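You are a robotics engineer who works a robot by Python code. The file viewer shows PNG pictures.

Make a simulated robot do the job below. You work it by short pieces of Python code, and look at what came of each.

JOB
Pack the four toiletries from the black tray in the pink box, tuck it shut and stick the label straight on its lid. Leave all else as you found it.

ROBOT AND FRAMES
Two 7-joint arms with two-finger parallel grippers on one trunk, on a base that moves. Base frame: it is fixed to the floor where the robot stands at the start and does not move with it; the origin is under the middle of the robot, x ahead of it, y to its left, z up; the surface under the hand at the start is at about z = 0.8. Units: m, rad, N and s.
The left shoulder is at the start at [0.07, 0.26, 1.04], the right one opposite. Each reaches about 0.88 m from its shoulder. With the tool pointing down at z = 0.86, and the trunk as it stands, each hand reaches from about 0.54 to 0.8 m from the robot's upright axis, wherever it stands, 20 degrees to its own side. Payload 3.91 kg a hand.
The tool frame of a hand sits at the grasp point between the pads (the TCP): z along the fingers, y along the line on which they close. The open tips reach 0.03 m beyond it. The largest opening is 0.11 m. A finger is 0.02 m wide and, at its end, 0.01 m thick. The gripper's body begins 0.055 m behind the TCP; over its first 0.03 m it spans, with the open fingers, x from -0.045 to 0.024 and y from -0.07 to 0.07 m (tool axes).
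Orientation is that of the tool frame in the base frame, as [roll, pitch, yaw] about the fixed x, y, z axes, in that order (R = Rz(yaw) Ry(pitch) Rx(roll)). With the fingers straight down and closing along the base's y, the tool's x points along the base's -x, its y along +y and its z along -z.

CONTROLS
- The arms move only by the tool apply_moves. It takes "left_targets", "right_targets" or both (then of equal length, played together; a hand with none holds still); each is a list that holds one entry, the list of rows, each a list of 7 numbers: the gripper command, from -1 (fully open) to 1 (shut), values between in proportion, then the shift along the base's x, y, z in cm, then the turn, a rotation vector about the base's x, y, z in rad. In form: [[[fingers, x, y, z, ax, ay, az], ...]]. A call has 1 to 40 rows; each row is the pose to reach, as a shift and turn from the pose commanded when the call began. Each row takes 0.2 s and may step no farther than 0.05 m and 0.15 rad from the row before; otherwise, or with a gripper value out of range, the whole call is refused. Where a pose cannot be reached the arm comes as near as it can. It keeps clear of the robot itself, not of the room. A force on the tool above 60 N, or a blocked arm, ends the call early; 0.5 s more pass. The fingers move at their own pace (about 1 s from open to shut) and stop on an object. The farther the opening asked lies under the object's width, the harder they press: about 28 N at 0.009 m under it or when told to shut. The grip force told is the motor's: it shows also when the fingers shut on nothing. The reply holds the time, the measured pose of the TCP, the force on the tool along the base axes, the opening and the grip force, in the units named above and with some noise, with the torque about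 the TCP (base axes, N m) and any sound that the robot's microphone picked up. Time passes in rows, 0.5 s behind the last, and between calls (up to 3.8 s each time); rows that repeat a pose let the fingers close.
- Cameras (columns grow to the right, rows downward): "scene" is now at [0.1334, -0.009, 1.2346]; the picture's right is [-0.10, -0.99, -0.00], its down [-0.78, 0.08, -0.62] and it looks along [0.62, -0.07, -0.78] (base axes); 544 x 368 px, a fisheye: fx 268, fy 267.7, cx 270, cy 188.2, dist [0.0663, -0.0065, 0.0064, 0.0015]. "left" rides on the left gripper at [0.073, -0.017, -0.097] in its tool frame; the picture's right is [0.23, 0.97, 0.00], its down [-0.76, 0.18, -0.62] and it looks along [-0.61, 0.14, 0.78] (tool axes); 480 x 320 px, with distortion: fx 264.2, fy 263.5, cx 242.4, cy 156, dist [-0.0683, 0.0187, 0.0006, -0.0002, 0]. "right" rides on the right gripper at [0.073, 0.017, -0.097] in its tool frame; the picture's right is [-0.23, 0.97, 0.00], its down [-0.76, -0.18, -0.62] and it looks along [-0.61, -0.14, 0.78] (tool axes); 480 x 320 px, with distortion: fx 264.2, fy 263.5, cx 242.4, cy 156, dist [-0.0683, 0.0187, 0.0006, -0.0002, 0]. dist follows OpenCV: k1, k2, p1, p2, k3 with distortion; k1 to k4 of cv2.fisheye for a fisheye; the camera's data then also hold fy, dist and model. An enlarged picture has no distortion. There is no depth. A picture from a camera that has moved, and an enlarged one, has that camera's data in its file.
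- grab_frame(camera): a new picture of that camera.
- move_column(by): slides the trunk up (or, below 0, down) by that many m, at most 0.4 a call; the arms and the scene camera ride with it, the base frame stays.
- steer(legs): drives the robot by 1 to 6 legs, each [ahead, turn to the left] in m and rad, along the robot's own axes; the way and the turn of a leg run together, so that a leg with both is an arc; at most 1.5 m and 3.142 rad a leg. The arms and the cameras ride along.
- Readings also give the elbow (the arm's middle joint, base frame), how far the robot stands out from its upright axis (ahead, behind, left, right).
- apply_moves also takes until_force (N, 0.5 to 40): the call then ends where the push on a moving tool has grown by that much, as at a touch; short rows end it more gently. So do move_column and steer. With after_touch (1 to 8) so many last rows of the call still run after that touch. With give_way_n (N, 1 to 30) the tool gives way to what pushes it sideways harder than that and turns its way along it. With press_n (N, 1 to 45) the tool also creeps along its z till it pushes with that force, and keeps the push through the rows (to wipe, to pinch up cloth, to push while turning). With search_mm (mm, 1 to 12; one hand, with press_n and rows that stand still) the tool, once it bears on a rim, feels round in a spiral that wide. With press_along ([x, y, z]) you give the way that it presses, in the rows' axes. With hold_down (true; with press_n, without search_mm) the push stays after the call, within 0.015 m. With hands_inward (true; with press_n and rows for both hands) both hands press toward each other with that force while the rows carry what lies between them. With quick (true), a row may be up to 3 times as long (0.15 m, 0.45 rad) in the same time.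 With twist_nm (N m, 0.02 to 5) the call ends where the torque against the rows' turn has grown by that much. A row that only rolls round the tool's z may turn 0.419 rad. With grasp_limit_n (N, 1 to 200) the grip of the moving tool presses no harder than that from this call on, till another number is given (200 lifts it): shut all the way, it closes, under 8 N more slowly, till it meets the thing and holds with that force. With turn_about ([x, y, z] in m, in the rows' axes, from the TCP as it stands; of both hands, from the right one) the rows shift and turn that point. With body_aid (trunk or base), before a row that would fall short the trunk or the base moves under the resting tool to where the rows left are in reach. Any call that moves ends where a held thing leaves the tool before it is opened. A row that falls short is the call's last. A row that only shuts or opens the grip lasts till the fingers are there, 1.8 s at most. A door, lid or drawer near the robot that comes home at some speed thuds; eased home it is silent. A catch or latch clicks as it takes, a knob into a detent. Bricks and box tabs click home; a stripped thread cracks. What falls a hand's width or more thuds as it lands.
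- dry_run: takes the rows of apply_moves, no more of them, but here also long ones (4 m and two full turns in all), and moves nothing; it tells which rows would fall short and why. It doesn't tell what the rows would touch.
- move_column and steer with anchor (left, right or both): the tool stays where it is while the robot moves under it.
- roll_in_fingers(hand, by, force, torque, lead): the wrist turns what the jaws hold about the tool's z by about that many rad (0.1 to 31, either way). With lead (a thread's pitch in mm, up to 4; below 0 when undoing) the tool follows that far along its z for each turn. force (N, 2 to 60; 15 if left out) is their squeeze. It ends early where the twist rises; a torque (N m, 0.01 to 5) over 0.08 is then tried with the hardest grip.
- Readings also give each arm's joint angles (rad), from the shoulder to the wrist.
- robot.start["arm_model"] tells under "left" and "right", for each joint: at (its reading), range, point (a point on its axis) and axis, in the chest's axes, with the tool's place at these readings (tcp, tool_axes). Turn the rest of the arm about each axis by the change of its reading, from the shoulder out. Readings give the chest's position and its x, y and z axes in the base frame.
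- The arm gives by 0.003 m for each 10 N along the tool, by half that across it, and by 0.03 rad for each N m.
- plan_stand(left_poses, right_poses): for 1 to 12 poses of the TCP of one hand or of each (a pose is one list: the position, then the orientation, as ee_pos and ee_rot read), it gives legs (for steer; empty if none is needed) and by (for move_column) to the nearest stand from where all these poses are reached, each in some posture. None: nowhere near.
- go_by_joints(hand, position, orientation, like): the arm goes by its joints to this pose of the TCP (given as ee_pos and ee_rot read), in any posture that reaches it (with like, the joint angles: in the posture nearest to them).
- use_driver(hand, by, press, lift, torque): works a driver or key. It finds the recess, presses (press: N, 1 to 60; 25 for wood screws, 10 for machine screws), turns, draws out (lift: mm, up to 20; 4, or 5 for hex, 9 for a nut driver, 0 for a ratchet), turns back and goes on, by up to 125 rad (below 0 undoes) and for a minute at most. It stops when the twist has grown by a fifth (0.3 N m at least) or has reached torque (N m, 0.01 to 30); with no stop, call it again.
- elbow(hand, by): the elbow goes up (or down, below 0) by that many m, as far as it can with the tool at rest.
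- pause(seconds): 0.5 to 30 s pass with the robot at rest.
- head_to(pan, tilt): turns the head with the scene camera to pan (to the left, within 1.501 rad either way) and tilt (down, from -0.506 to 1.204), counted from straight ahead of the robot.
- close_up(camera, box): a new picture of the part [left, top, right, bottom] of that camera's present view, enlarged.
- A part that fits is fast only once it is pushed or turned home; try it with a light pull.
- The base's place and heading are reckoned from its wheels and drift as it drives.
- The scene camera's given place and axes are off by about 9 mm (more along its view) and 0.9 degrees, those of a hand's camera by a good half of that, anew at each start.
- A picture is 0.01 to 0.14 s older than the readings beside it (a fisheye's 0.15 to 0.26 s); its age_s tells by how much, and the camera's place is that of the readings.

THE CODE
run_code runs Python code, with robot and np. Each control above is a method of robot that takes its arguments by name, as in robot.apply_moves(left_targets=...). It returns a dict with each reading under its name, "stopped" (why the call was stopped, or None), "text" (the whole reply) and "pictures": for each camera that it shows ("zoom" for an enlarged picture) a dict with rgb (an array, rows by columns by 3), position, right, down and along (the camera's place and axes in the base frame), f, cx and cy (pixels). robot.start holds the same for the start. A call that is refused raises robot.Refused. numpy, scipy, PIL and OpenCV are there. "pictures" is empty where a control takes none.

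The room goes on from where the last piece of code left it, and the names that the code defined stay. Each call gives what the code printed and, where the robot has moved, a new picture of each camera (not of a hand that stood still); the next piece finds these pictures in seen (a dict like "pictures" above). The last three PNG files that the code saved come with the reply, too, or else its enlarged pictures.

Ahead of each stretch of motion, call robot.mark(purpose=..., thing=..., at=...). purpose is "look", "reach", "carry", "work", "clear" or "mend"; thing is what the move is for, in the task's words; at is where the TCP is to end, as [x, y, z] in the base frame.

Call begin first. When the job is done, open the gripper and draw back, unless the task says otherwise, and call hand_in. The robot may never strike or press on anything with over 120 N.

Request:
begin()

```text
The code runs in /workdir/runs/start0.
time_s: 0.0
left_ee_pos: [0.4529, 0.0679, 1.1225]
left_ee_rot: [3.142, 0.0, -3.141]
left_contact_force: [0.7, 0.7, -0.5]
left_torque: [0.0, -0.01, 0.04]
left_opening: 0.1102
left_gripper_force: 0.0
left_joint angles: [2.793, 0.003, -2.368, 1.653, -0.649, 1.161, -3.007]
left_elbow: [0.2212, 0.2386, 1.3875]
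right_ee_pos: [0.4208, -0.3176, 0.9809]
right_ee_rot: [-3.141, 0.0, 3.141]
right_contact_force: [0.4, 0.3, -0.5]
right_torque: [0.01, 0.0, 0.0]
right_opening: 0.11
right_gripper_force: 0.0
right_joint angles: [2.396, 0.803, -1.974, 2.145, -1.459, 0.579, 2.831]
right_elbow: [0.2723, -0.5133, 1.2424]
trunk travel left (down, up): [-0.55, 0.39]
robot x, y, heading: [0.0007, -0.0002, 0.001]
stands out: [0.497, 0.284, 0.33, 0.588]
chest position: [0.0003, -0.0001, 1.0402]
chest axes: [[1.0, 0.0, -0.0001], [0.0, 1.0, 0.0001], [0.0001, -0.0001, 1.0]]
head pan, tilt: [-0.105, 0.897]
at 0 s; pictures: scene, right, left
```

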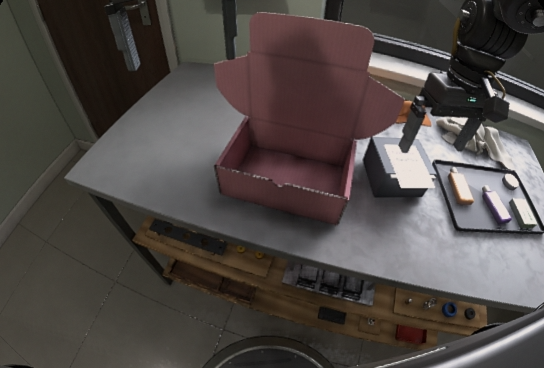

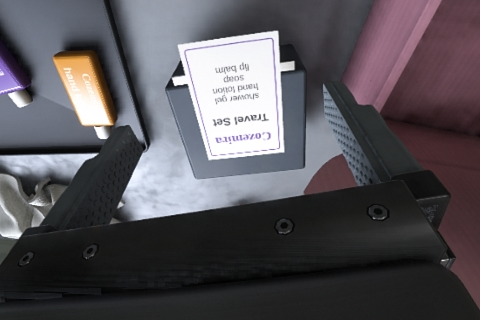

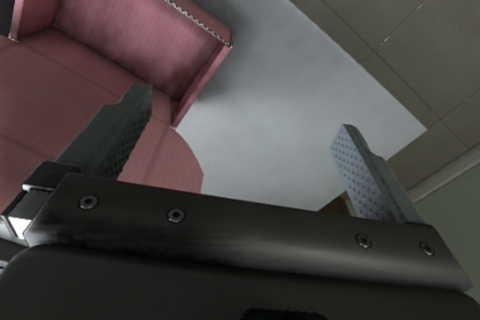

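```python
import pprint
print(robot.start.keys())
for k,v in robot.start['pictures'].items():
    print(k,{a:b for a,b in v.items() if a!='rgb'})
pprint.pprint(robot.start['arm_model'])
from PIL import Image
r=robot.close_up(camera='scene',box=[200,0,410,230]); Z1=r['pictures']['zoom']; print({a:b for a,b in Z1.items() if a!='rgb'},Z1['rgb'].shape)
r=robot.close_up(camera='scene',box=[350,110,544,250]); Z2=r['pictures']['zoom']
print(r['text'])
```

```text
dict_keys(['stopped', 'text', 'time_s', 'left_ee_pos', 'left_ee_rot', 'left_contact_force', 'left_torque', 'left_opening', 'left_gripper_force', 'left_joint angles', 'left_elbow', 'right_ee_pos', 'right_ee_rot', 'right_contact_force', 'right_torque', 'right_opening', 'right_gripper_force', 'right_joint angles', 'right_elbow', 'trunk travel left (down, up)', 'robot x, y, heading', 'stands out', 'chest position', 'chest axes', 'head pan, tilt', 'pictures', 'arm_model'])
scene {'position': array([ 0.1334, -0.009 ,  1.2346]), 'right': array([-1.045e-01, -9.945e-01, -1.000e-04]), 'down': array([-0.7773,  0.0818, -0.6238]), 'along': array([ 0.6204, -0.0651, -0.7816]), 'f': 268.0, 'cx': 270.0, 'cy': 188.2, 'fy': 267.7, 'dist': array([ 0.0663, -0.0065,  0.0064,  0.0015]), 'model': 'fisheye', 'age_s': 0.23}
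right {'position': array([ 0.3486, -0.3013,  1.0786]), 'right': array([ 0.2282,  0.9736, -0.    ]), 'down': array([ 0.7612, -0.1784,  0.6234]), 'along': array([ 0.6069, -0.1423, -0.7819]), 'f': 264.2, 'cx': 242.4, 'cy': 156.0, 'fy': 263.5, 'dist': array([-0.0683,  0.0187,  0.0006, -0.0002,  0.    ]), 'model': 'radial', 'age_s': 0.016}
left {'position': array([0.3792, 0.0508, 1.2184]), 'right': array([-2.286e-01,  9.735e-01, -5.000e-04]), 'down': array([0.7614, 0.179 , 0.6231]), 'along': array([ 0.6067,  0.142 , -0.7821]), 'f': 264.2, 'cx': 242.4, 'cy': 156.0, 'fy': 263.5, 'dist': array([-0.0683,  0.0187,  0.0006, -0.0002,  0.    ]), 'model': 'radial', 'age_s': 0.03}
{'left': {'at': [2.7927, 0.00401, -2.36894, 1.653, -0.64856, 1.15977, -3.0072],
          'axis': [[0.0, -1.0, 0.0001],
                   [-0.9398, 0.0001, 0.3417],
                   [-0.3417, -0.0041, -0.9398],
                   [0.6551, 0.716, -0.2413],
                   [-0.3958, 0.0533, -0.9168],
                   [0.1333, 0.9911, 0.0],
                   [-0.0001, 0.0, 1.0]],
          'point': [[0.0699, 0.1879, 0.0001],
                    [0.0699, 0.2603, 0.0],
                    [0.1086, 0.2608, 0.1067],
                    [0.22, 0.2402, 0.3482],
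                    [0.3817, 0.077, 0.3027],
                    [0.4521, 0.0675, 0.2718],
                    [0.4521, 0.0675, 0.2168]],
          'range': [[-1.15192, 2.96706],
                    [-0.40143, 2.56563],
                    [-2.56563, 2.56563],
                    [0.03491, 2.51327],
                    [-1.46608, 1.46608],
                    [-2.00713, 2.00713],
                    [-3.00197, 3.00197]],
          'slides': [False, False, False, False, False, False, False],
          'tcp': [0.4521, 0.0675, 0.0818],
          'tool_axes': [[-1.0, -0.0007, -0.0001],
                        [-0.0007, 1.0, 0.0],
                        [0.0001, 0.0, -1.0]]},
 'right': {'at': [2.39564,
                  0.80233,
                  -1.97379,
                  2.14553,
                  -1.45997,
                  0.57997,
                  2.83092],
           'axis': [[0.0, -1.0, 0.0001],
                    [0.7346, -0.0001, -0.6785],
                    [0.4716, -0.7189, 0.5106],
                    [-0.4845, 0.2726, 0.8312],
                    [0.7964, -0.2558, 0.548],
                    [0.3063, 0.952, -0.0006],
                    [-0.0002, -0.0006, -1.0]],
           'point': [[0.0699, -0.1876, 0.0001],
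                     [0.0699, -0.26, 0.0001],
                     [0.1234, -0.3416, 0.0581],
                     [0.2711, -0.5122, 0.2002],
                     [0.3799, -0.3049, 0.1955],
                     [0.4203, -0.318, 0.1307],
                     [0.4203, -0.318, 0.0757]],
           'range': [[-1.15192, 2.96706],
                     [-0.40143, 2.56563],
                     [-2.56563, 2.56563],
                     [0.03491, 2.51327],
                     [-1.46608, 1.46608],
                     [-2.00713, 2.00713],
                     [-3.00197, 3.00197]],
           'slides': [False, False, False, False, False, False, False],
           'tcp': [0.4203, -0.3181, -0.0593],
           'tool_axes': [[-1.0, 0.0005, 0.0002],
                         [0.0005, 1.0, -0.0006],
                         [-0.0002, -0.0006, -1.0]]}}
{'position': array([ 0.1334, -0.009 ,  1.2346]), 'right': array([-1.045e-01, -9.945e-01, -1.000e-04]), 'down': array([-0.7773,  0.0818, -0.6238]), 'along': array([ 0.6204, -0.0651, -0.7816]), 'f': 512.8, 'cx': 181.3, 'cy': 456.6, 'age_s': 0.23} (544, 544, 3)
1.72 times; it has an f, cx and cy of its own
at 0 s; pictures: 002_zoom.png, 003_zoom.png
```

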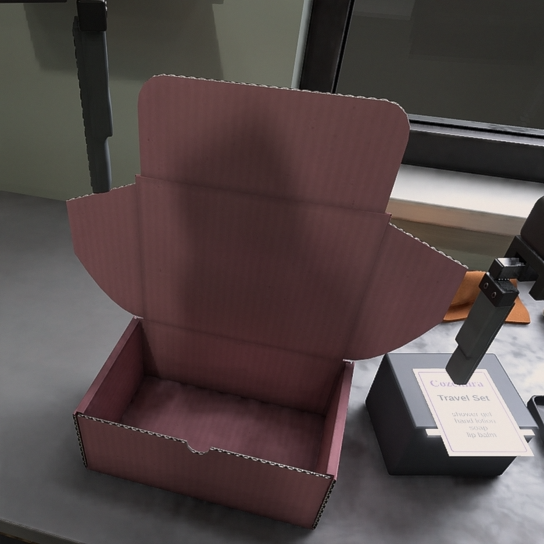

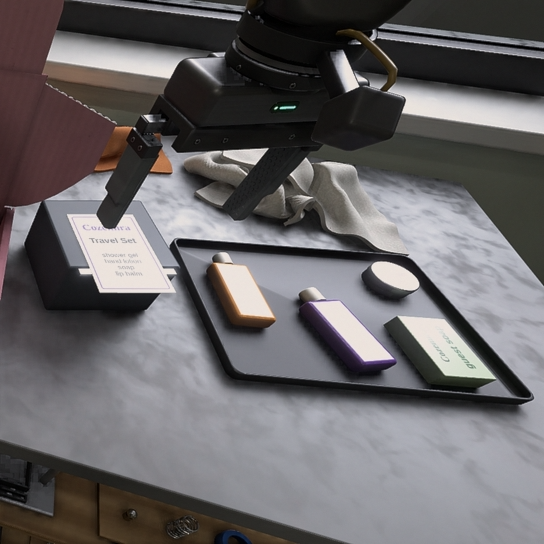

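```python
import cv2, pickle
S0=robot.start['pictures']
def zoom(cam,box):
    return robot.close_up(camera=cam,box=box)['pictures']['zoom']
Za=zoom('scene',[205,105,295,205])
Zb=zoom('scene',[280,125,380,230])
Zc=zoom('scene',[355,125,445,205])
for z in (Za,Zb,Zc): print({a:b for a,b in z.items() if a!='rgb'},z['rgb'].shape)
```

```text
{'position': array([ 0.1334, -0.009 ,  1.2346]), 'right': array([-1.045e-01, -9.945e-01, -1.000e-04]), 'down': array([-0.7773,  0.0818, -0.6238]), 'along': array([ 0.6204, -0.0651, -0.7816]), 'f': 1401.6, 'cx': 381.9, 'cy': 454.5, 'age_s': 0.23} (544, 544, 3)
{'position': array([ 0.1334, -0.009 ,  1.2346]), 'right': array([-1.045e-01, -9.945e-01, -1.000e-04]), 'down': array([-0.7773,  0.0818, -0.6238]), 'along': array([ 0.6204, -0.0651, -0.7816]), 'f': 1308.9, 'cx': -38.3, 'cy': 328.5, 'age_s': 0.23} (544, 544, 3)
{'position': array([ 0.1334, -0.009 ,  1.2346]), 'right': array([-1.045e-01, -9.945e-01, -1.000e-04]), 'down': array([-0.7773,  0.0818, -0.6238]), 'along': array([ 0.6204, -0.0651, -0.7816]), 'f': 1277.9, 'cx': -417.2, 'cy': 400.1, 'age_s': 0.23} (544, 544, 3)
at 0 s; pictures: 004_zoom.png, 005_zoom.png, 006_zoom.png
```

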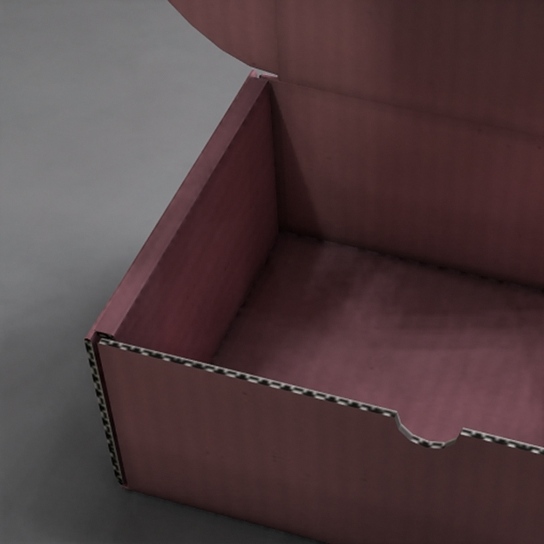

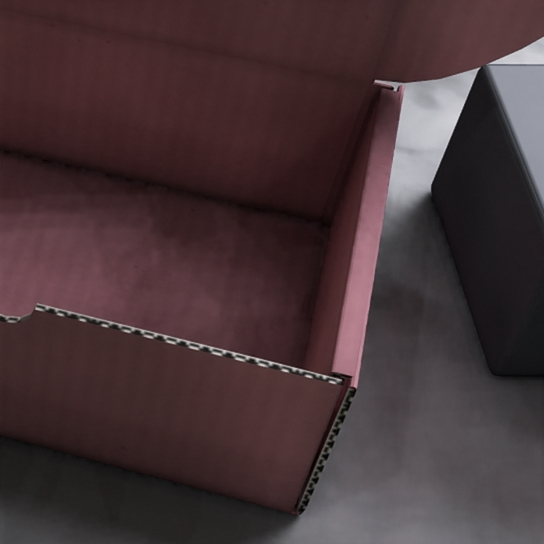

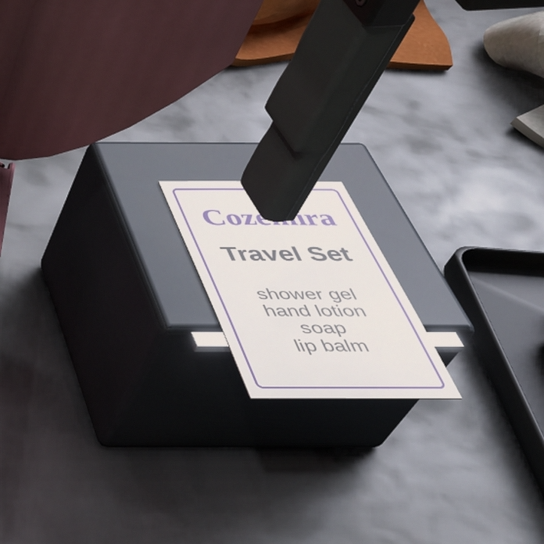

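```python
Zr1=zoom('right',[150,10,330,190])
Zl1=zoom('left',[0,0,250,220])
Zr2=zoom('right',[300,0,480,200])
for z in (Zr1,Zl1,Zr2): print({a:b for a,b in z.items() if a!='rgb'},z['rgb'].shape)
```

```text
{'position': array([ 0.3486, -0.3013,  1.0786]), 'right': array([ 0.2282,  0.9736, -0.    ]), 'down': array([ 0.7612, -0.1784,  0.6234]), 'along': array([ 0.6069, -0.1423, -0.7819]), 'f': 457.0, 'cx': 244.1, 'cy': 260.5, 'age_s': 0.016} (320, 480, 3)
{'position': array([0.3792, 0.0508, 1.2184]), 'right': array([-2.286e-01,  9.735e-01, -5.000e-04]), 'down': array([0.7614, 0.179 , 0.6231]), 'along': array([ 0.6067,  0.142 , -0.7821]), 'f': 361.8, 'cx': 360.0, 'cy': 227.7, 'age_s': 0.03} (320, 480, 3)
{'position': array([ 0.3486, -0.3013,  1.0786]), 'right': array([ 0.2282,  0.9736, -0.    ]), 'down': array([ 0.7612, -0.1784,  0.6234]), 'along': array([ 0.6069, -0.1423, -0.7819]), 'f': 397.8, 'cx': 84.1, 'cy': 250.4, 'age_s': 0.016} (320, 480, 3)
at 0 s; pictures: 007_zoom.png, 008_zoom.png, 009_zoom.png
```

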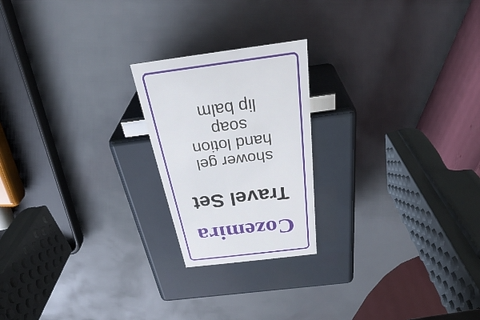

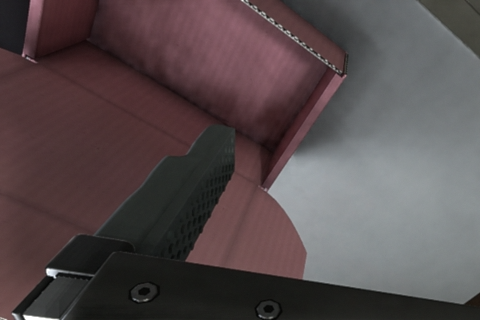

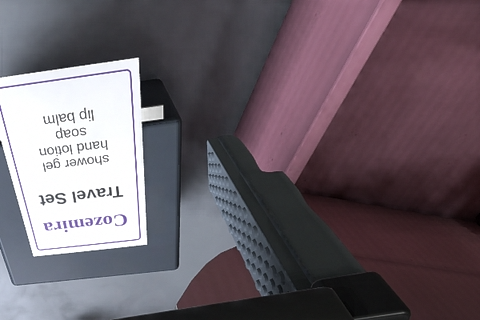

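```python
from scipy.spatial.transform import Rotation as Rot
from scipy.optimize import least_squares
np.set_printoptions(precision=4,suppress=True,linewidth=160)
def camR(P): return np.array([P['right'],P['down'],P['along']],float).T
def ray(P,u,v):
    f=P['f']; fy=P.get('fy',f)
    K=np.array([[f,0,P['cx']],[0,fy,P['cy']],[0,0,1.]])
    pt=np.array([[[u,v]]],float)
    m=P.get('model')
    if m=='fisheye': x,y=cv2.fisheye.undistortPoints(pt,K,np.array(P['dist'],float))[0,0]
    elif m=='radial': x,y=cv2.undistortPoints(pt,K,np.array(P['dist'],float))[0,0]
    else: x,y=(u-P['cx'])/f,(v-P['cy'])/fy
    d=camR(P)@np.array([x,y,1.]); return np.array(P['position'],float),d/np.linalg.norm(d)
def proj(P,X):
    X=np.atleast_2d(np.array(X,float)); c=(X-P['position'])@camR(P)
    f=P['f']; fy=P.get('fy',f)
    K=np.array([[f,0,P['cx']],[0,fy,P['cy']],[0,0,1.]])
    m=P.get('model')
    if m=='fisheye': return cv2.fisheye.projectPoints(c[None],np.zeros(3),np.zeros(3),K,np.array(P['dist'],float))[0][0]
    if m=='radial': return cv2.projectPoints(c,np.zeros(3),np.zeros(3),K,np.array(P['dist'],float))[0][:,0]
    return np.c_[c[:,0]/c[:,2]*f+P['cx'],c[:,1]/c[:,2]*fy+P['cy']]
def onz(P,u,v,z):
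    o,d=ray(P,u,v); return o+d*(z-o[2])/d[2]
def tri(*obs):
    A=np.zeros((3,3));b=np.zeros(3);rs=[]
    for P,u,v in obs:
        o,d=ray(P,u,v);M=np.eye(3)-np.outer(d,d);A+=M;b+=M@o;rs.append((o,M))
    X=np.linalg.solve(A,b); return X,[round(float(np.linalg.norm(M@(X-o)))*1000,1) for o,M in rs]
print('label')
for a,b in [((160,181),(316,254)),((342,181),(186,267)),((461,398),(131,64)),((252,398),(307,39))]:
    print(tri((Zc,*a),(Zr1,*b)))
print('box')
print('FL',tri((Za,87,340),(Zl1,346,74)))
print('BL',tri((Za,252,72),(Zl1,263,189)))
print('BR',tri((Zb,403,86),(Zl1,24,56)))
print('wing tip L',tri((Z1,67,201),(Zl1,304,275)))
for n,(P,u,v) in dict(FLb=(Za,125,488),FRb=(Zb,300,514),dispL=(Zc,100,445),dispR=(Zc,380,447),dispB=(Zc,41,270)).items(): print(n,onz(P,u,v,0.8))
for n,(P,u,v) in dict(FL=(Za,87,340),BL=(Za,252,72),FR=(Zb,357,388),BR=(Zb,403,86)).items(): print(n,[onz(P,u,v,z) for z in (0.87,0.88)])
for n,(u,v) in dict(orange=(242,292),purple=(348,333),soap=(445,348),balm=(394,274)).items(): print(n,onz(Z2,u,v,0.825))
for (u,v) in [(172,241),(228,376),(533,400),(410,254)]: print('tray',onz(Z2,u,v,0.815))
```

```text
label
(array([ 0.519 , -0.2976,  0.8659]), [0.3, 0.3])
(array([ 0.5111, -0.3752,  0.8657]), [0.3, 0.3])
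(array([ 0.394 , -0.3638,  0.8646]), [0.0, 0.0])
(array([ 0.4015, -0.286 ,  0.8656]), [0.1, 0.1])
box
FL (array([0.4733, 0.0586, 0.8825]), [1.4, 1.4])
BL (array([ 0.6072, -0.0046,  0.8898]), [1.9, 1.9])
BR (array([ 0.5309, -0.2321,  0.8671]), [5.4, 5.4])
wing tip L (array([0.5846, 0.0483, 1.0268]), [6.8, 6.8])
FLb [0.4722 0.056  0.8   ]
FRb [ 0.3748 -0.1641  0.8   ]
dispL [ 0.4313 -0.2603  0.8   ]
dispR [ 0.4179 -0.3777  0.8   ]
dispB [ 0.5341 -0.2692  0.8   ]
FL [array([0.4857, 0.0596, 0.87  ]), array([0.476 , 0.0577, 0.88  ])]
BL [array([ 0.6357, -0.0062,  0.87  ]), array([ 0.6219, -0.0062,  0.88  ])]
FR [array([ 0.3825, -0.1718,  0.87  ]), array([ 0.3757, -0.1674,  0.88  ])]
BR [array([ 0.5325, -0.2365,  0.87  ]), array([ 0.5216, -0.2302,  0.88  ])]
orange [ 0.4146 -0.4772  0.825 ]
purple [ 0.3503 -0.5546  0.825 ]
soap [ 0.3225 -0.6405  0.825 ]
balm [ 0.4215 -0.6716  0.825 ]
tray [ 0.5096 -0.4514  0.815 ]
tray [ 0.3199 -0.4064  0.815 ]
tray [ 0.2637 -0.6886  0.815 ]
tray [ 0.4568 -0.7349  0.815 ]
at 0 s; pictures: none, as the robot has not moved
```

```python
Zd=zoom('scene',[205,5,315,125])
Ze=zoom('scene',[305,15,415,150])
Zf=zoom('scene',[435,155,544,240])
for z in (Zd,Ze,Zf): print({a:b for a,b in z.items() if a in('f','cx','cy')},z['rgb'].shape)
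sc=S0['scene']
for uv in [(66,180),(200,228),(400,280),(540,305),(180,63)]: print(onz(sc,*uv,0.8))
```

```text
{'f': 971.5, 'cx': 315.0, 'cy': 776.6} (544, 544, 3)
{'f': 825.0, 'cx': -60.0, 'cy': 662.9} (544, 544, 3)
{'f': 705.4, 'cx': -484.4, 'cy': 236.2} (544, 544, 3)
[0.5591 0.4675 0.8   ]
[0.3961 0.0969 0.8   ]
[ 0.2484 -0.2513  0.8   ]
[ 0.1168 -0.5616  0.8   ]
[1.1313 0.236  0.8   ]
at 0 s; pictures: 010_zoom.png, 011_zoom.png, 012_zoom.png
```

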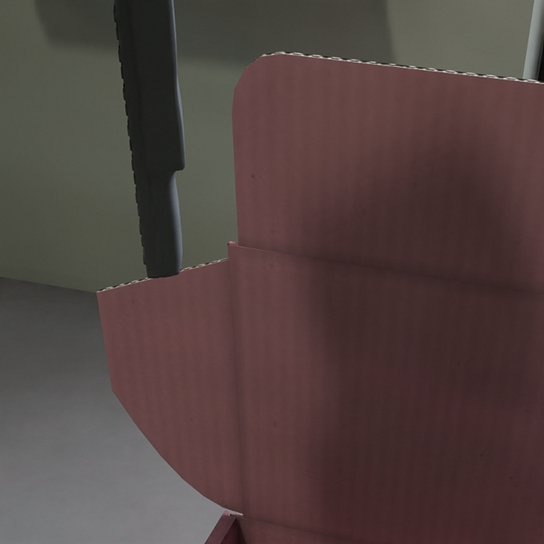

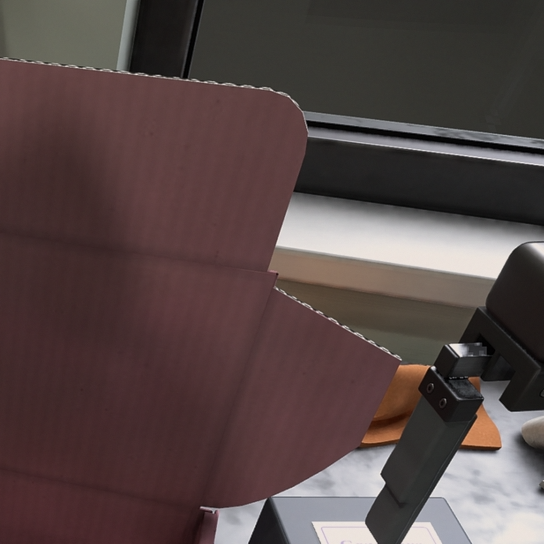

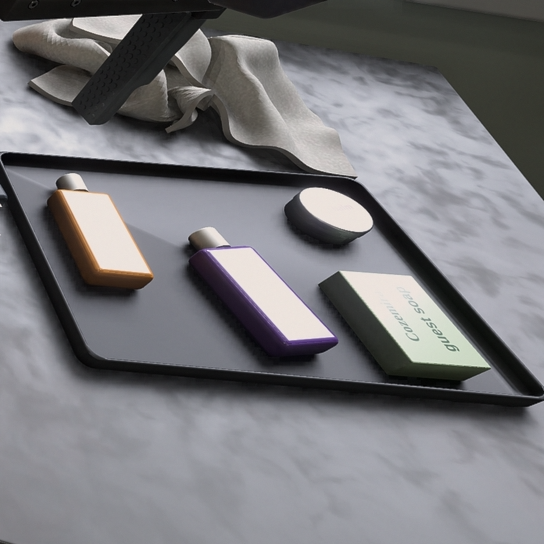

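```python
Zl2=zoom('left',[120,90,240,200])
Zl3=zoom('left',[130,0,260,100])
Zl4=zoom('left',[0,0,100,80])
for z in (Zl2,Zl3,Zl4): print({a:b for a,b in z.items() if a in('f','cx','cy')},z['rgb'].shape)
```

```text
{'f': 753.0, 'cx': 421.0, 'cy': 192.2} (320, 480, 3)
{'f': 800.6, 'cx': 388.8, 'cy': 490.6} (320, 480, 3)
{'f': 959.0, 'cx': 954.1, 'cy': 603.7} (320, 480, 3)
at 0 s; pictures: 013_zoom.png, 014_zoom.png, 015_zoom.png
```

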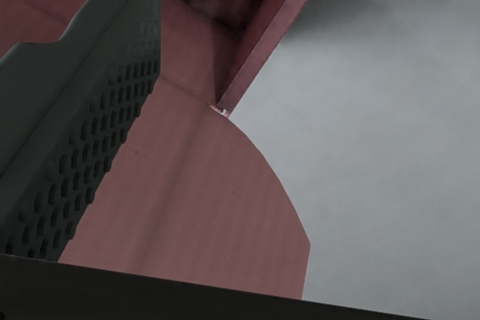

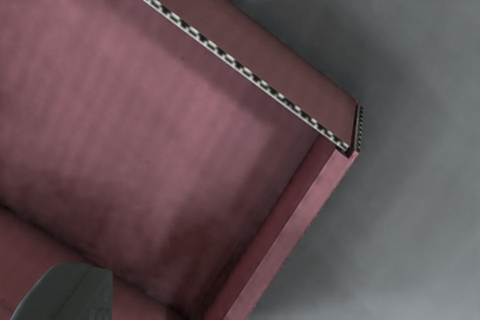

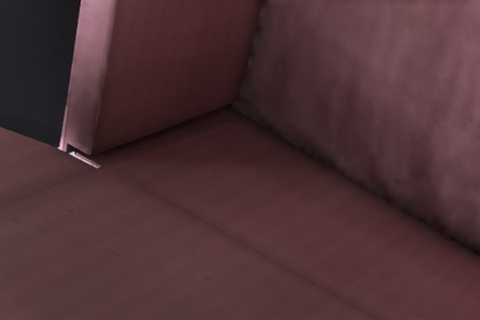

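```python
def corr(P,c):
    Q=dict(P); R=camR(P); R2=R@Rot.from_rotvec(c[3:6]).as_matrix()
    Q['position']=np.array(P['position'])+R@c[:3]; Q['right'],Q['down'],Q['along']=R2.T; return Q
names=['cx','cy','yaw','W','D','H','z0','tw','lid','L','hw','wl','wr','ww','s1','s2','s3','fa','FL','fw']
x0=dict(cx=.5,cy=-.085,yaw=-.42,W=.245,D=.158,H=.08,z0=.8,tw=.01,lid=1.7,L=.155,hw=.11,wl=.3,wr=.3,ww=.07,s1=.07,s2=.135,s3=.148,fa=.2,FL=.07,fw=.105)
def boxpts(p):
    Rz=Rot.from_euler('z',p['yaw']).as_matrix(); o=np.array([p['cx'],p['cy'],p['z0']])
    W,D,H,tw=p['W']/2,p['D']/2,p['H'],p['tw']; T=.003
    q={}
    for s,n in((1,'L'),(-1,'R')):
        q['F'+n+'t']=[-D,s*W,H];q['F'+n+'b']=[-D,s*W,0];q['B'+n+'t']=[D,s*W,H]
        q['B'+n+'i']=[D-T,s*(W-tw),T]; q['B'+n+'ti']=[D-T,s*(W-tw),H]
        a=p['lid']; e=np.array([-np.cos(a),0,np.sin(a)]); nin=np.array([-np.sin(a),0,-np.cos(a)]); h=np.array([D-T,0,H]); y=np.array([0,s,0.])
        q['lid0'+n]=h+y*p['hw']; q['lid1'+n]=h+y*p['hw']+e*p['L']
        w=p['wl'] if s>0 else p['wr']; wd=y*np.cos(w)+nin*np.sin(w)
        q['w0'+n]=h+y*p['hw']+e*p['s3']; q['w1'+n]=h+y*p['hw']+e*p['s2']+wd*p['ww']; q['w2'+n]=h+y*p['hw']+e*p['s1']+wd*p['ww']
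        fd=e*np.cos(p['fa'])+nin*np.sin(p['fa'])
        q['f0'+n]=h+e*p['L']+y*p['fw']; q['f1'+n]=h+e*p['L']+y*p['fw']+fd*(p['FL']-.018); q['f2'+n]=h+e*p['L']+y*(p['fw']-.018)+fd*p['FL']
    return {k:o+Rz@np.array(v,float) for k,v in q.items()}
obs=[('s',Za,'FLt',85,339,1),('s',Za,'FLb',122,486,1),('s',Za,'BLt',251,72,1),('s',Za,'BLi',279,229,.6),('s',Za,'BLti',272,80,.6),
('s',Zb,'FRt',357,389,1),('s',Zb,'FRb',301,514,1),('s',Zb,'BRt',403,84,1),('s',Zb,'BRi',329,224,.6),('s',Zb,'BRti',380,88,.6),
('s',Zd,'lid1L',228,242,1),('s',Zd,'w0L',228,259,1),('s',Zd,'w1L',97,293,1),('s',Zd,'w2L',112,392,1),('s',Zd,'lid0L',242,515,.5),('s',Zd,'f0L',238,246,1),('s',Zd,'f1L',233,95,.3),('s',Zd,'f2L',272,54,.3),
('s',Ze,'lid1R',278,273,1),('s',Ze,'w0R',275,288,1),('s',Ze,'w1R',401,360,1),('s',Ze,'w2R',361,445,1),('s',Ze,'lid0R',201,507,.5),('s',Ze,'f0R',268,271,1),('s',Ze,'f1R',308,128,.3),('s',Ze,'f2R',275,90,.3),
('l',Zl2,'BLt',228,118,1),('l',Zl2,'w2L',310,243,1),('l',Zl3,'FLt',358,152,1),('l',Zl3,'FLb',363,106,1),('l',Zl4,'BRt',59,149,1),('l',Zl4,'BRi',233,104,.6),('l',Zl4,'BRti',93,152,.6),
('r',Zr2,'w2R',176,307,.6)]
lab=[((160,181),(316,254)),((342,181),(186,267)),((461,398),(131,64)),((252,398),(307,39))]
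def res(x):
    p=dict(zip(names,x[:20])); C=dict(s=x[20:26],l=x[26:32],r=x[32:38]); q=boxpts(p); r=[]
    for c,P,n,u,v,w in obs: r+=list((proj(corr(P,C[c]),q[n])[0]-[u,v])/P['f']/0.002*w)
    Lp=x[38:50].reshape(4,3)
    for X,(a,b) in zip(Lp,lab):
        r+=list((proj(corr(Zc,C['s']),X)[0]-a)/Zc['f']/.0015)+list((proj(corr(Zr1,C['r']),X)[0]-b)/Zr1['f']/.002)
    r+=list((Lp[:,2]-Lp[:,2].mean())/.001)
    for c,(a,b) in dict(s=(.005,.009),l=(.003,.005),r=(.003,.005)).items(): r+=list(C[c][:3]/a)+list(C[c][3:]/b)
    r+=[(p['z0']-.8)/.01,(p['L']-p['D']+.003)/.002]
    return np.array(r)
xi=np.r_[[x0[n] for n in names],np.zeros(18),np.array([tri((Zc,*a),(Zr1,*b))[0] for a,b in lab]).ravel()]
sol=least_squares(res,xi); BP=dict(zip(names,sol.x[:20])); print({k:round(v,4) for k,v in BP.items()}); print(sol.x[20:38].reshape(3,6)); print(sol.x[38:].reshape(4,3)); print(sol.cost)
rr=sol.fun
for i,o in enumerate(obs): print(o[0],o[2],rr[2*i:2*i+2].round(1),end='; ')
CC=dict(s=sol.x[20:26],l=sol.x[26:32],r=sol.x[32:38])
for k,v in boxpts(BP).items(): print(k,v)
```

```text
{'cx': np.float64(0.5014), 'cy': np.float64(-0.0877), 'yaw': np.float64(-0.4066), 'W': np.float64(0.2461), 'D': np.float64(0.1593), 'H': np.float64(0.0845), 'z0': np.float64(0.7872), 'tw': np.float64(0.0094), 'lid': np.float64(1.5827), 'L': np.float64(0.1543), 'hw': np.float64(0.1112), 'wl': np.float64(0.0097), 'wr': np.float64(-0.014), 'ww': np.float64(0.073), 's1': np.float64(0.0668), 's2': np.float64(0.12), 's3': np.float64(0.1468), 'fa': np.float64(-0.0319), 'FL': np.float64(0.077), 'fw': np.float64(0.1055)}
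[[-0.0013  0.0008  0.0064 -0.0057  0.0044 -0.0095]
 [-0.0015  0.0021 -0.0056  0.002  -0.0057  0.0011]
 [ 0.0016 -0.0018  0.0019  0.      0.0021 -0.0021]]
[[ 0.5182 -0.2955  0.864 ]
 [ 0.5107 -0.3728  0.864 ]
 [ 0.394  -0.3614  0.8642]
 [ 0.4013 -0.2843  0.8643]]
18.930623209565177
s FLt [1.1 0.2]; s FLb [-0.2  0.2]; s BLt [ 0.4 -0.4]; s BLi [ 0.3 -0.3]; s BLti [-0.2 -0.1]; s FRt [-0.4 -0.6]; s FRb [0.5 0.3]; s BRt [0.4 0.9]; s BRi [ 1.1 -0.4]; s BRti [-0.  -0.4]; s lid1L [-0.5  0.4]; s w0L [-0.1  0.2]; s w1L [-0.4  0.4]; s w2L [-0.1 -0.3]; s lid0L [-0.   0.6]; s f0L [ 0.2 -0.8]; s f1L [0.  0.1]; s f2L [ 0.2 -0.9]; s lid1R [ 0.4 -0.1]; s w0R [-0.7 -0.4]; s w1R [-0.1 -0.3]; s w2R [-1.1 -0.2]; s lid0R [-0.4  0.7]; s f0R [-0.5  0.1]; s f1R [0.3 2. ]; s f2R [ 1.2 -0.6]; l BLt [-0.4 -0.6]; l w2L [0.4 0.7]; l FLt [-0.2  0.9]; l FLb [ 0.3 -0.9]; l BRt [ 0.  -1.3]; l BRi [-0.2  0.5]; l BRti [-0.5  1.4]; r w2R [-0.1 -0.4]; FLt [0.4769 0.0568 0.8717]
FLb [0.4769 0.0568 0.7872]
BLt [ 0.6232 -0.0062  0.8717]
BLi [ 0.6167 -0.0137  0.7902]
BLti [ 0.6167 -0.0137  0.8717]
lid0L [ 0.6158 -0.0159  0.8717]
lid1L [ 0.6174 -0.0166  1.026 ]
w0L [ 0.6174 -0.0166  1.0186]
w1L [0.6453 0.0508 0.9918]
w2L [0.6447 0.0511 0.9386]
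f0L [ 0.6152 -0.0219  1.026 ]
f1L [ 0.6176 -0.0229  1.085 ]
f2L [ 0.6112 -0.0397  1.1029]
FRt [ 0.3796 -0.1693  0.8717]
FRb [ 0.3796 -0.1693  0.7872]
BRt [ 0.5259 -0.2323  0.8717]
BRi [ 0.5268 -0.2224  0.7902]
BRti [ 0.5268 -0.2224  0.8717]
lid0R [ 0.5278 -0.2202  0.8717]
lid1R [ 0.5295 -0.2209  1.026 ]
w0R [ 0.5294 -0.2209  1.0186]
w1R [ 0.5012 -0.2882  0.9918]
w2R [ 0.5006 -0.2879  0.9386]
f0R [ 0.5317 -0.2157  1.026 ]
f1R [ 0.5341 -0.2167  1.085 ]
f2R [ 0.5419 -0.2005  1.1029]
at 0 s; pictures: none, as the robot has not moved
```

```python
Zg=zoom('scene',[440,160,485,212]); Zh=zoom('scene',[475,178,544,238]); Zi=zoom('right',[0,20,150,170])
AM=robot.start['arm_model']
def fk(hand,q,full=False):
    m=AM[hand]; R=np.eye(3); t=np.zeros(3); pts=[];axs=[]
    for i in range(7):
        a=np.array(m['axis'][i]);a=a/np.linalg.norm(a);p=np.array(m['point'][i])
        pts.append(R@p+t);axs.append(R@a)
        Ri=Rot.from_rotvec(a*(q[i]-m['at'][i])).as_matrix()
        t=R@(p-Ri@p)+t; R=R@Ri
    P=R@np.array(m['tcp'])+t; T=R@np.array(m['tool_axes']).T
    return (P,T,np.array(pts),np.array(axs)) if full else (P,T)
for h in('left','right'):
    P,T,pts,ax=fk(h,robot.start[h+'_joint angles'],True); print(P+robot.start['chest position'],pts)
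def RT(yaw=0,tilt=0,side=0,roll=0):
    # fingers down, camera toward the robot; tilt leans the fingers ahead, side leans them to the left; roll about tool z
    R0=np.diag([-1.,1,-1])
    return Rot.from_euler('z',yaw).as_matrix()@Rot.from_euler('x',side).as_matrix()@Rot.from_euler('y',-tilt).as_matrix()@R0@Rot.from_euler('z',roll).as_matrix()
def eul(R): return Rot.from_matrix(R).as_euler('xyz')
def Rof(e): return Rot.from_euler('xyz',e).as_matrix()
for h,pp in (('right',[0.41,-0.48,0.825]),('right',[0.33,-0.65,0.825]),('right',[0.42,-0.68,0.825]),('right',[0.48,-0.14,0.825]),('right',[0.5,-0.09,0.825]),('right',[0.525,-0.03,0.825])):
    cur=np.array(robot.start[h+'_ee_pos']); d=(np.array(pp)-cur)*100
    r=robot.dry_run(**{h+'_targets':[[[0,d[0],d[1],0,0,0,-0.35],[0,*d,0,0,-0.35]]]}); print(pp,r['text'])
print(r.keys())
```

```text
[0.4519 0.067  1.122 ] [[0.0699 0.1879 0.0001]
 [0.0699 0.2603 0.    ]
 [0.1086 0.2607 0.1067]
 [0.2199 0.2398 0.3482]
 [0.3814 0.0764 0.3027]
 [0.4518 0.0669 0.2718]
 [0.4517 0.0669 0.2168]]
[ 0.4209 -0.3182  0.981 ] [[ 0.0699 -0.1876  0.0001]
 [ 0.0699 -0.26    0.0001]
 [ 0.1233 -0.3417  0.0581]
 [ 0.2709 -0.5124  0.2001]
 [ 0.3799 -0.3052  0.1956]
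 [ 0.4204 -0.3182  0.1308]
 [ 0.4204 -0.3182  0.0758]]
[0.41, -0.48, 0.825] every row is in reach
[0.33, -0.65, 0.825] right hand would fall short: row 1, 2 (row 1: joint 3, 5 at its end (1 is at the shoulder); short by 0.197 m and 0.209 rad; another posture of the arm reaches the last pose; with body_aid the robot looks for a place from which the rows are in reach)
[0.42, -0.68, 0.825] right hand would fall short: row 1, 2 (row 1: joint 3, 5 at its end (1 is at the shoulder); short by 0.195 m and 0.192 rad; another posture of the arm reaches the last pose; with body_aid the robot looks for a place from which the rows are in reach)
[0.48, -0.14, 0.825] right hand would fall short: row 1, 2 (row 1: joint 5, 7 at its end (1 is at the shoulder); short by 0.139 m and 0.262 rad; another posture of the arm reaches the last pose; with body_aid the robot looks for a place from which the rows are in reach)
[0.5, -0.09, 0.825] right hand would fall short: row 1, 2 (row 1: joint 5, 7 at its end (1 is at the shoulder); short by 0.185 m and 0.262 rad; another posture of the arm reaches the last pose; with body_aid the robot looks for a place from which the rows are in reach)
[0.525, -0.03, 0.825] right hand would fall short: row 1, 2 (row 1: joint 5, 7 at its end (1 is at the shoulder); short by 0.241 m and 0.262 rad; another posture of the arm reaches the last pose; with body_aid the robot looks for a place from which the rows are in reach)
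dict_keys(['stopped', 'text', 'right hand would fall short', 'pictures'])
at 0 s; pictures: scene, 016_zoom.png, 017_zoom.png, 018_zoom.png
```

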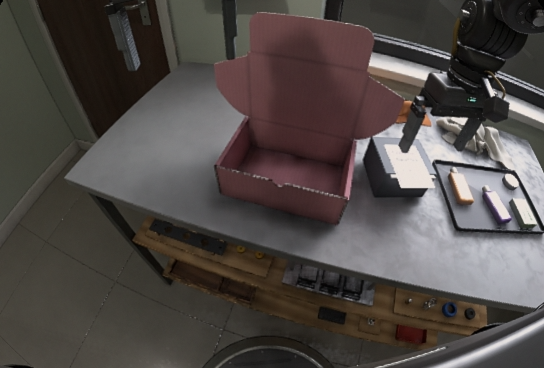

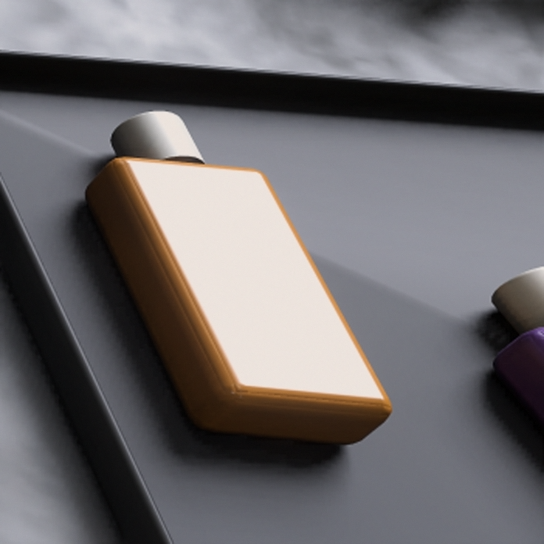

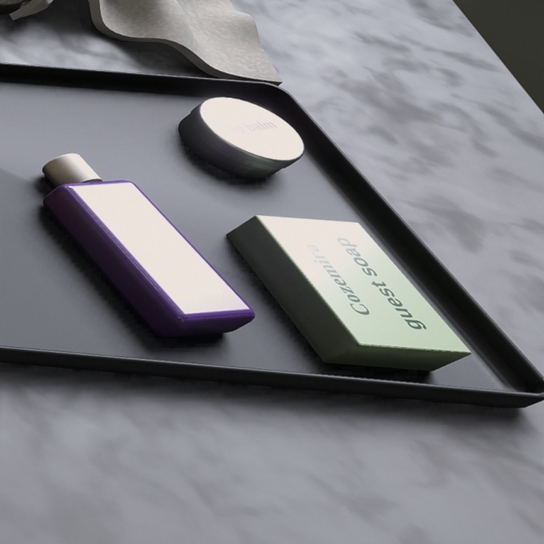

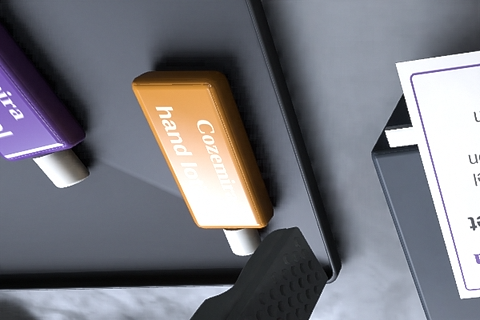

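```python
cs=lambda P:corr(P,CC['s']); cr=lambda P:corr(P,CC['r']); cl=lambda P:corr(P,CC['l'])
for a,b in [((126,160),(257,227)),((260,172),(198,225)),((383,400),(135,86)),((241,387),(210,86))]: print('or',tri((cs(Zg),*a),(cr(Zi),*b)))
print('purple',tri((cs(Zh),70,186),(cr(Zi),62,142)), tri((cs(Zh),43,170),(cr(Zi),88,177)))
for z in (0.812,0.82):
    print(z)
    for n,pts in dict(purple=[(70,186),(131,182),(251,310),(185,315)],soap=[(256,216),(358,222),(471,353),(360,344)],balm=[(200,115),(304,150),(228,97),(280,161)]).items():
        X=np.array([onz(cs(Zh),*p,z) for p in pts]); print(n,X[:,:2].tolist(),X.mean(0),np.linalg.norm(X-np.roll(X,1,0),axis=1))
for z in (0.79,0.795): print('soap bottom',[onz(cs(Zh),*p,z) for p in [(226,235),(323,363),(431,371)]])
```

```text
or (array([ 0.4772, -0.4961,  0.8026]), [0.7, 0.7])
or (array([ 0.4656, -0.5255,  0.8076]), [0.6, 0.6])
or (array([ 0.3872, -0.5055,  0.8103]), [0.5, 0.5])
or (array([ 0.3949, -0.4707,  0.8102]), [0.4, 0.4])
purple (array([ 0.4031, -0.5614,  0.8114]), [0.0, 0.0]) (array([ 0.4299, -0.5853,  0.7882]), [0.4, 0.4])
0.812
purple [[0.4026630293104404, -0.5605038893706249], [0.40212050645301767, -0.5950930751585738], [0.3238677739720418, -0.5951406161569959], [0.3243556595762296, -0.5608173338809027]] [ 0.3633 -0.5779  0.812 ] [0.0783 0.0346 0.0783 0.0343]
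soap [[0.3752924105074817, -0.6438126054699496], [0.36678623869238225, -0.6938800462279497], [0.29254516422747495, -0.6803532799925807], [0.30190950893365187, -0.6319090373385269]] [ 0.3341 -0.6625  0.812 ] [0.0743 0.0508 0.0755 0.0493]
balm [[0.4427655279936672, -0.6697688117635597], [0.413815043743623, -0.7070046659242103], [0.4539830346499223, -0.6967569997214942], [0.40792037739871934, -0.6872409421425725]] [ 0.4296 -0.6902  0.812 ] [0.039  0.0472 0.0415 0.047 ]
0.82
purple [[0.3975657866611334, -0.5499095744945833], [0.39703366819175967, -0.5838354162292584], [0.32028164998205677, -0.5838820454965175], [0.32076017901982523, -0.5502170078326641]] [ 0.3589 -0.567   0.82  ] [0.0768 0.0339 0.0768 0.0337]
soap [[0.37072007576808264, -0.6316206137434278], [0.36237703350810674, -0.6807278717641682], [0.2895597385896991, -0.6674605189766109], [0.298744495883448, -0.6199453297115826]] [ 0.3304 -0.6499  0.82  ] [0.0729 0.0498 0.074  0.0484]
balm [[0.43689920814820915, -0.6570790374296076], [0.4085039301318243, -0.6936007902934693], [0.4479015878460385, -0.6835496516550962], [0.4027223104451998, -0.67421609100583]] [ 0.424  -0.6771  0.82  ] [0.0382 0.0463 0.0407 0.0461]
soap bottom [array([ 0.3778, -0.6507,  0.79  ]), array([ 0.3028, -0.6372,  0.79  ]), array([ 0.2937, -0.6866,  0.79  ])]
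soap bottom [array([ 0.375 , -0.6433,  0.795 ]), array([ 0.3009, -0.63  ,  0.795 ]), array([ 0.2919, -0.6789,  0.795 ])]
at 0 s; pictures: none, as the robot has not moved
```

```python
def rod(a,t):
    K=np.array([[0,-a[2],a[1]],[a[2],0,-a[0]],[-a[1],a[0],0]]); return np.eye(3)+np.sin(t)*K+(1-np.cos(t))*K@K
MM={h:dict(ax=np.array(AM[h]['axis'])/np.linalg.norm(AM[h]['axis'],axis=1)[:,None],pt=np.array(AM[h]['point']),at=np.array(AM[h]['at']),tcp=np.array(AM[h]['tcp']),T=np.array(AM[h]['tool_axes']).T,rg=np.array(AM[h]['range'])) for h in AM}
def fk(hand,q,full=False):
    m=MM[hand]; R=np.eye(3); t=np.zeros(3); pts=np.zeros((7,3));axs=np.zeros((7,3))
    for i in range(7):
        p=m['pt'][i]; pts[i]=R@p+t;axs[i]=R@m['ax'][i]; Ri=rod(m['ax'][i],q[i]-m['at'][i]); t=R@(p-Ri@p)+t; R=R@Ri
    P=R@m['tcp']+t; T=R@m['T']
    return (P,T,pts,axs) if full else (P,T)
def logR(R): return cv2.Rodrigues(R)[0].ravel()
def ik(hand,P,T,q0,it=60,center=0.3):
    rg=MM[hand]['rg']; q=np.clip(np.array(q0,float),rg[:,0],rg[:,1])
    for k in range(it):
        p,t,pts,axs=fk(hand,q,True); e=np.r_[P-p,0.3*logR(T@t.T)]
        J=np.r_[np.cross(axs,p-pts).T,0.3*axs.T]
        mg=np.minimum(q-rg[:,0],rg[:,1]-q); g=np.sign(rg.mean(1)-q)*np.exp(-mg/0.25)*center*(k<it-8)
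        free=np.ones(7)
        for _ in range(2):
            Jf=J*free; Ji=Jf.T@np.linalg.inv(Jf@Jf.T+1e-4*np.eye(6)); dq=Ji@e+(np.eye(7)-Ji@Jf)@(g*free)
            bad=((q+dq>rg[:,1])&(rg[:,1]-q<1e-6))|((q+dq<rg[:,0])&(q-rg[:,0]<1e-6))
            if not bad.any(): break
            free[bad]=0
        dq*=min(1,0.4/(np.abs(dq).max()+1e-9)); q=np.clip(q+dq,rg[:,0],rg[:,1])
    p,t=fk(hand,q); err=np.linalg.norm(np.r_[P-p,0.3*logR(T@t.T)])
    return q,err,np.minimum(q-rg[:,0],rg[:,1]-q).min()
def tochest(P,T,stand):
    x,y,th,cz=stand; R=rod([0,0,1],-th); return R@(np.array(P)-[x,y,cz]),R@T
rng=np.random.default_rng(0)
def allik(hand,P,T,stand,n=12):
    p,t=tochest(P,T,stand); rg=MM[hand]['rg']; out=[]
    for i in range(n):
        q0=MM[hand]['at'] if i==0 else rng.uniform(rg[:,0],rg[:,1])
        q,e,m=ik(hand,p,t,q0)
        if e<0.002 and not any(np.abs(q-o[0]).max()<0.4 for o in out): out.append((q,m))
    return sorted(out,key=lambda o:-o[1])
import time; t0=time.time()
for stand in [(0,0,0,1.04),(0,0,0,1.2),(0,0,0,1.35)]:
    print(stand)
    for P,yaw in [([.43,-.498,.825],-.26),([.333,-.658,.825],-.17),([.43,-.69,.825],-.3),([.48,-.14,.825],-.41),([.525,-.03,.825],-.41)]:
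        for fl in (0,np.pi):
            for q,m in allik('right',P,RT(yaw+fl),stand,8)[:2]: print('  ',P,round(fl,1),q.round(2),round(m,2),fk('right',q,True)[2][3].round(2))
print(time.time()-t0)
```

```text
(0, 0, 0, 1.04)
   [0.43, -0.498, 0.825] 0 [-0.63  2.19  0.27  1.95 -0.97  0.3   2.58] 0.37 [ 0.23 -0.56  0.17]
   [0.43, -0.498, 0.825] 0 [ 2.22  1.17 -2.29  1.91 -1.39  0.19  2.5 ] 0.08 [ 0.22 -0.6   0.09]
   [0.43, -0.498, 0.825] 3.1 [-0.62  2.21  0.23  1.95 -0.93  0.3  -0.55] 0.35 [ 0.23 -0.56  0.17]
   [0.43, -0.498, 0.825] 3.1 [ 2.22  1.16 -2.29  1.91 -1.38  0.19 -0.64] 0.08 [ 0.22 -0.6   0.09]
   [0.333, -0.658, 0.825] 0 [-0.18  2.1  -0.42  1.76 -0.87  0.4   2.02] 0.46 [ 0.13 -0.59  0.17]
   [0.333, -0.658, 0.825] 3.1 [ 2.19  0.45  1.96  1.77  0.8   0.42 -0.53] 0.6 [ 0.35 -0.45  0.18]
   [0.333, -0.658, 0.825] 3.1 [-0.22  2.14 -0.45  1.77 -0.78  0.42 -1.1 ] 0.42 [ 0.14 -0.59  0.18]
   [0.43, -0.69, 0.825] 0 [-0.67  2.16 -0.03  1.35 -0.87  0.6   2.08] 0.41 [ 0.22 -0.58  0.14]
   [0.43, -0.69, 0.825] 0 [2.27 0.6  2.36 1.42 0.38 0.71 2.78] 0.21 [ 0.31 -0.49  0.18]
   [0.43, -0.69, 0.825] 3.1 [ 2.08  0.51  2.08  1.34  0.9   0.59 -0.06] 0.49 [ 0.36 -0.47  0.14]
   [0.43, -0.69, 0.825] 3.1 [ 2.16  1.22 -2.33  1.16 -1.46  0.26 -1.39] 0.0 [ 0.21 -0.61  0.07]
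   [0.48, -0.14, 0.825] 3.1 [ 2.04  0.3  -2.11  1.96 -1.05  0.27  0.45] 0.42 [ 0.41 -0.34  0.15]
   [0.525, -0.03, 0.825] 3.1 [ 1.99 -0.   -2.09  1.58 -1.04  0.41  0.43] 0.4 [ 0.42 -0.23  0.14]
(0, 0, 0, 1.2)
   [0.43, -0.498, 0.825] 0 [ 1.58  1.17 -2.    1.76 -1.15 -0.08  2.4 ] 0.31 [ 0.24 -0.6  -0.01]
   [0.43, -0.498, 0.825] 0 [-1.11  2.25  0.25  1.82 -0.59  0.08  2.6 ] 0.04 [ 0.3  -0.55  0.08]
   [0.43, -0.498, 0.825] 3.1 [ 1.69  0.06  2.17  1.79  0.95 -0.01  0.02] 0.39 [ 0.45 -0.31  0.03]
   [0.43, -0.498, 0.825] 3.1 [ 1.59  1.17 -2.02  1.77 -1.14 -0.07 -0.73] 0.32 [ 0.24 -0.6  -0.01]
   [0.333, -0.658, 0.825] 0 [-0.75  1.86 -0.05  1.62 -0.74  0.17  1.97] 0.4 [ 0.16 -0.62  0.06]
   [0.333, -0.658, 0.825] 0 [1.82 0.59 2.26 1.62 0.73 0.17 2.67] 0.3 [ 0.37 -0.49  0.06]
   [0.333, -0.658, 0.825] 3.1 [ 1.71  0.52  2.15  1.6   0.92  0.11 -0.38] 0.42 [ 0.38 -0.47  0.03]
   [0.333, -0.658, 0.825] 3.1 [ 1.39  1.52 -1.79  1.56 -1.17 -0.   -1.36] 0.3 [ 0.12 -0.64 -0.02]
   [0.43, -0.69, 0.825] 0 [ 1.52  1.22 -2.    1.08 -1.14  0.2   1.78] 0.33 [ 0.23 -0.61 -0.02]
   [0.43, -0.69, 0.825] 0 [1.82 0.67 2.51 1.24 0.53 0.49 2.92] 0.05 [ 0.35 -0.51  0.05]
   [0.43, -0.69, 0.825] 3.1 [1.62 0.55 2.17 1.12 1.01 0.29 0.12] 0.4 [ 0.38 -0.48 -0.  ]
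   [0.43, -0.69, 0.825] 3.1 [ 1.53  1.22 -2.    1.08 -1.14  0.2  -1.36] 0.33 [ 0.23 -0.61 -0.02]
   [0.48, -0.14, 0.825] 0 [ 1.69  0.25 -2.2   1.81 -0.96 -0.02 -2.79] 0.21 [ 0.44 -0.33  0.03]
   [0.48, -0.14, 0.825] 3.1 [ 1.63  0.28 -2.1   1.79 -1.06 -0.05  0.32] 0.41 [ 0.44 -0.34  0.01]
   [0.525, -0.03, 0.825] 3.1 [ 1.61 -0.02 -2.08  1.41 -1.07  0.11  0.29] 0.38 [ 0.45 -0.23 -0.  ]
(0, 0, 0, 1.35)
   [0.43, -0.498, 0.825] 0 [ 1.06  1.03 -1.76  1.42 -0.91 -0.16  2.2 ] 0.56 [ 0.26 -0.57 -0.11]
   [0.43, -0.498, 0.825] 0 [ 1.17 -0.01  1.94  1.37  1.13 -0.32 -2.68] 0.32 [ 0.41 -0.29 -0.16]
   [0.43, -0.498, 0.825] 3.1 [ 1.1   1.02 -1.82  1.43 -0.88 -0.15 -0.93] 0.58 [ 0.26 -0.57 -0.11]
   [0.43, -0.498, 0.825] 3.1 [ 1.26  0.04  2.13  1.4   0.99 -0.22  0.36] 0.44 [ 0.42 -0.3  -0.13]
   [0.333, -0.658, 0.825] 0 [ 0.9   1.28 -1.72  1.24 -0.75  0.06  1.75] 0.72 [ 0.17 -0.61 -0.09]
   [0.333, -0.658, 0.825] 0 [ 0.48  1.25 -1.06  1.2  -0.95 -0.07  1.57] 0.51 [ 0.15 -0.61 -0.12]
   [0.333, -0.658, 0.825] 3.1 [ 0.91  1.28 -1.75  1.25 -0.74  0.06 -1.39] 0.73 [ 0.18 -0.61 -0.09]
   [0.333, -0.658, 0.825] 3.1 [ 0.35  1.22 -0.84  1.17 -1.02 -0.13 -1.63] 0.44 [ 0.14 -0.61 -0.13]
   [0.43, -0.69, 0.825] 0 [ 0.6   0.47  0.76  0.69  0.71 -1.38 -1.26] 0.62 [ 0.28 -0.45 -0.26]
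   [0.43, -0.69, 0.825] 0 [ 0.44  0.6   0.73  0.72 -0.64 -1.41  0.04] 0.6 [ 0.22 -0.49 -0.26]
   [0.43, -0.69, 0.825] 3.1 [ 1.06  0.96 -1.95  0.64 -0.8   0.4  -1.37] 0.6 [ 0.28 -0.55 -0.13]
   [0.43, -0.69, 0.825] 3.1 [1.07 0.69 2.35 0.38 1.04 0.23 0.58] 0.21 [ 0.3  -0.52 -0.15]
   [0.48, -0.14, 0.825] 0 [ 0.98  0.31 -1.49  1.34 -1.32 -0.51  2.92] 0.08 [ 0.38 -0.34 -0.2 ]
   [0.48, -0.14, 0.825] 0 [ 1.4   0.14 -2.37  1.47 -0.74 -0.09 -2.94] 0.06 [ 0.44 -0.29 -0.08]
   [0.48, -0.14, 0.825] 3.1 [ 1.23  0.26 -1.99  1.42 -1.02 -0.25 -0.  ] 0.44 [ 0.42 -0.33 -0.14]
   [0.48, -0.14, 0.825] 3.1 [ 0.39  0.   -0.72  1.35  1.29 -1.83  2.95] 0.06 [ 0.23 -0.24 -0.34]
   [0.525, -0.03, 0.825] 0 [ 0.43 -0.2  -0.41  1.16 -0.09 -1.63  0.95] 0.2 [ 0.25 -0.17 -0.32]
   [0.525, -0.03, 0.825] 0 [ 0.95 -0.04 -1.24  0.8  -1.32 -0.67  2.64] 0.14 [ 0.38 -0.21 -0.21]
   [0.525, -0.03, 0.825] 3.1 [ 1.21 -0.08 -1.96  0.95 -1.07 -0.1  -0.09] 0.33 [ 0.42 -0.2  -0.14]
   [0.525, -0.03, 0.825] 3.1 [ 0.53 -0.4  -0.37  0.88  1.21 -1.43  2.87] 0.0 [ 0.27 -0.1  -0.28]
6.704832315444946
at 0 s; pictures: none, as the robot has not moved
```

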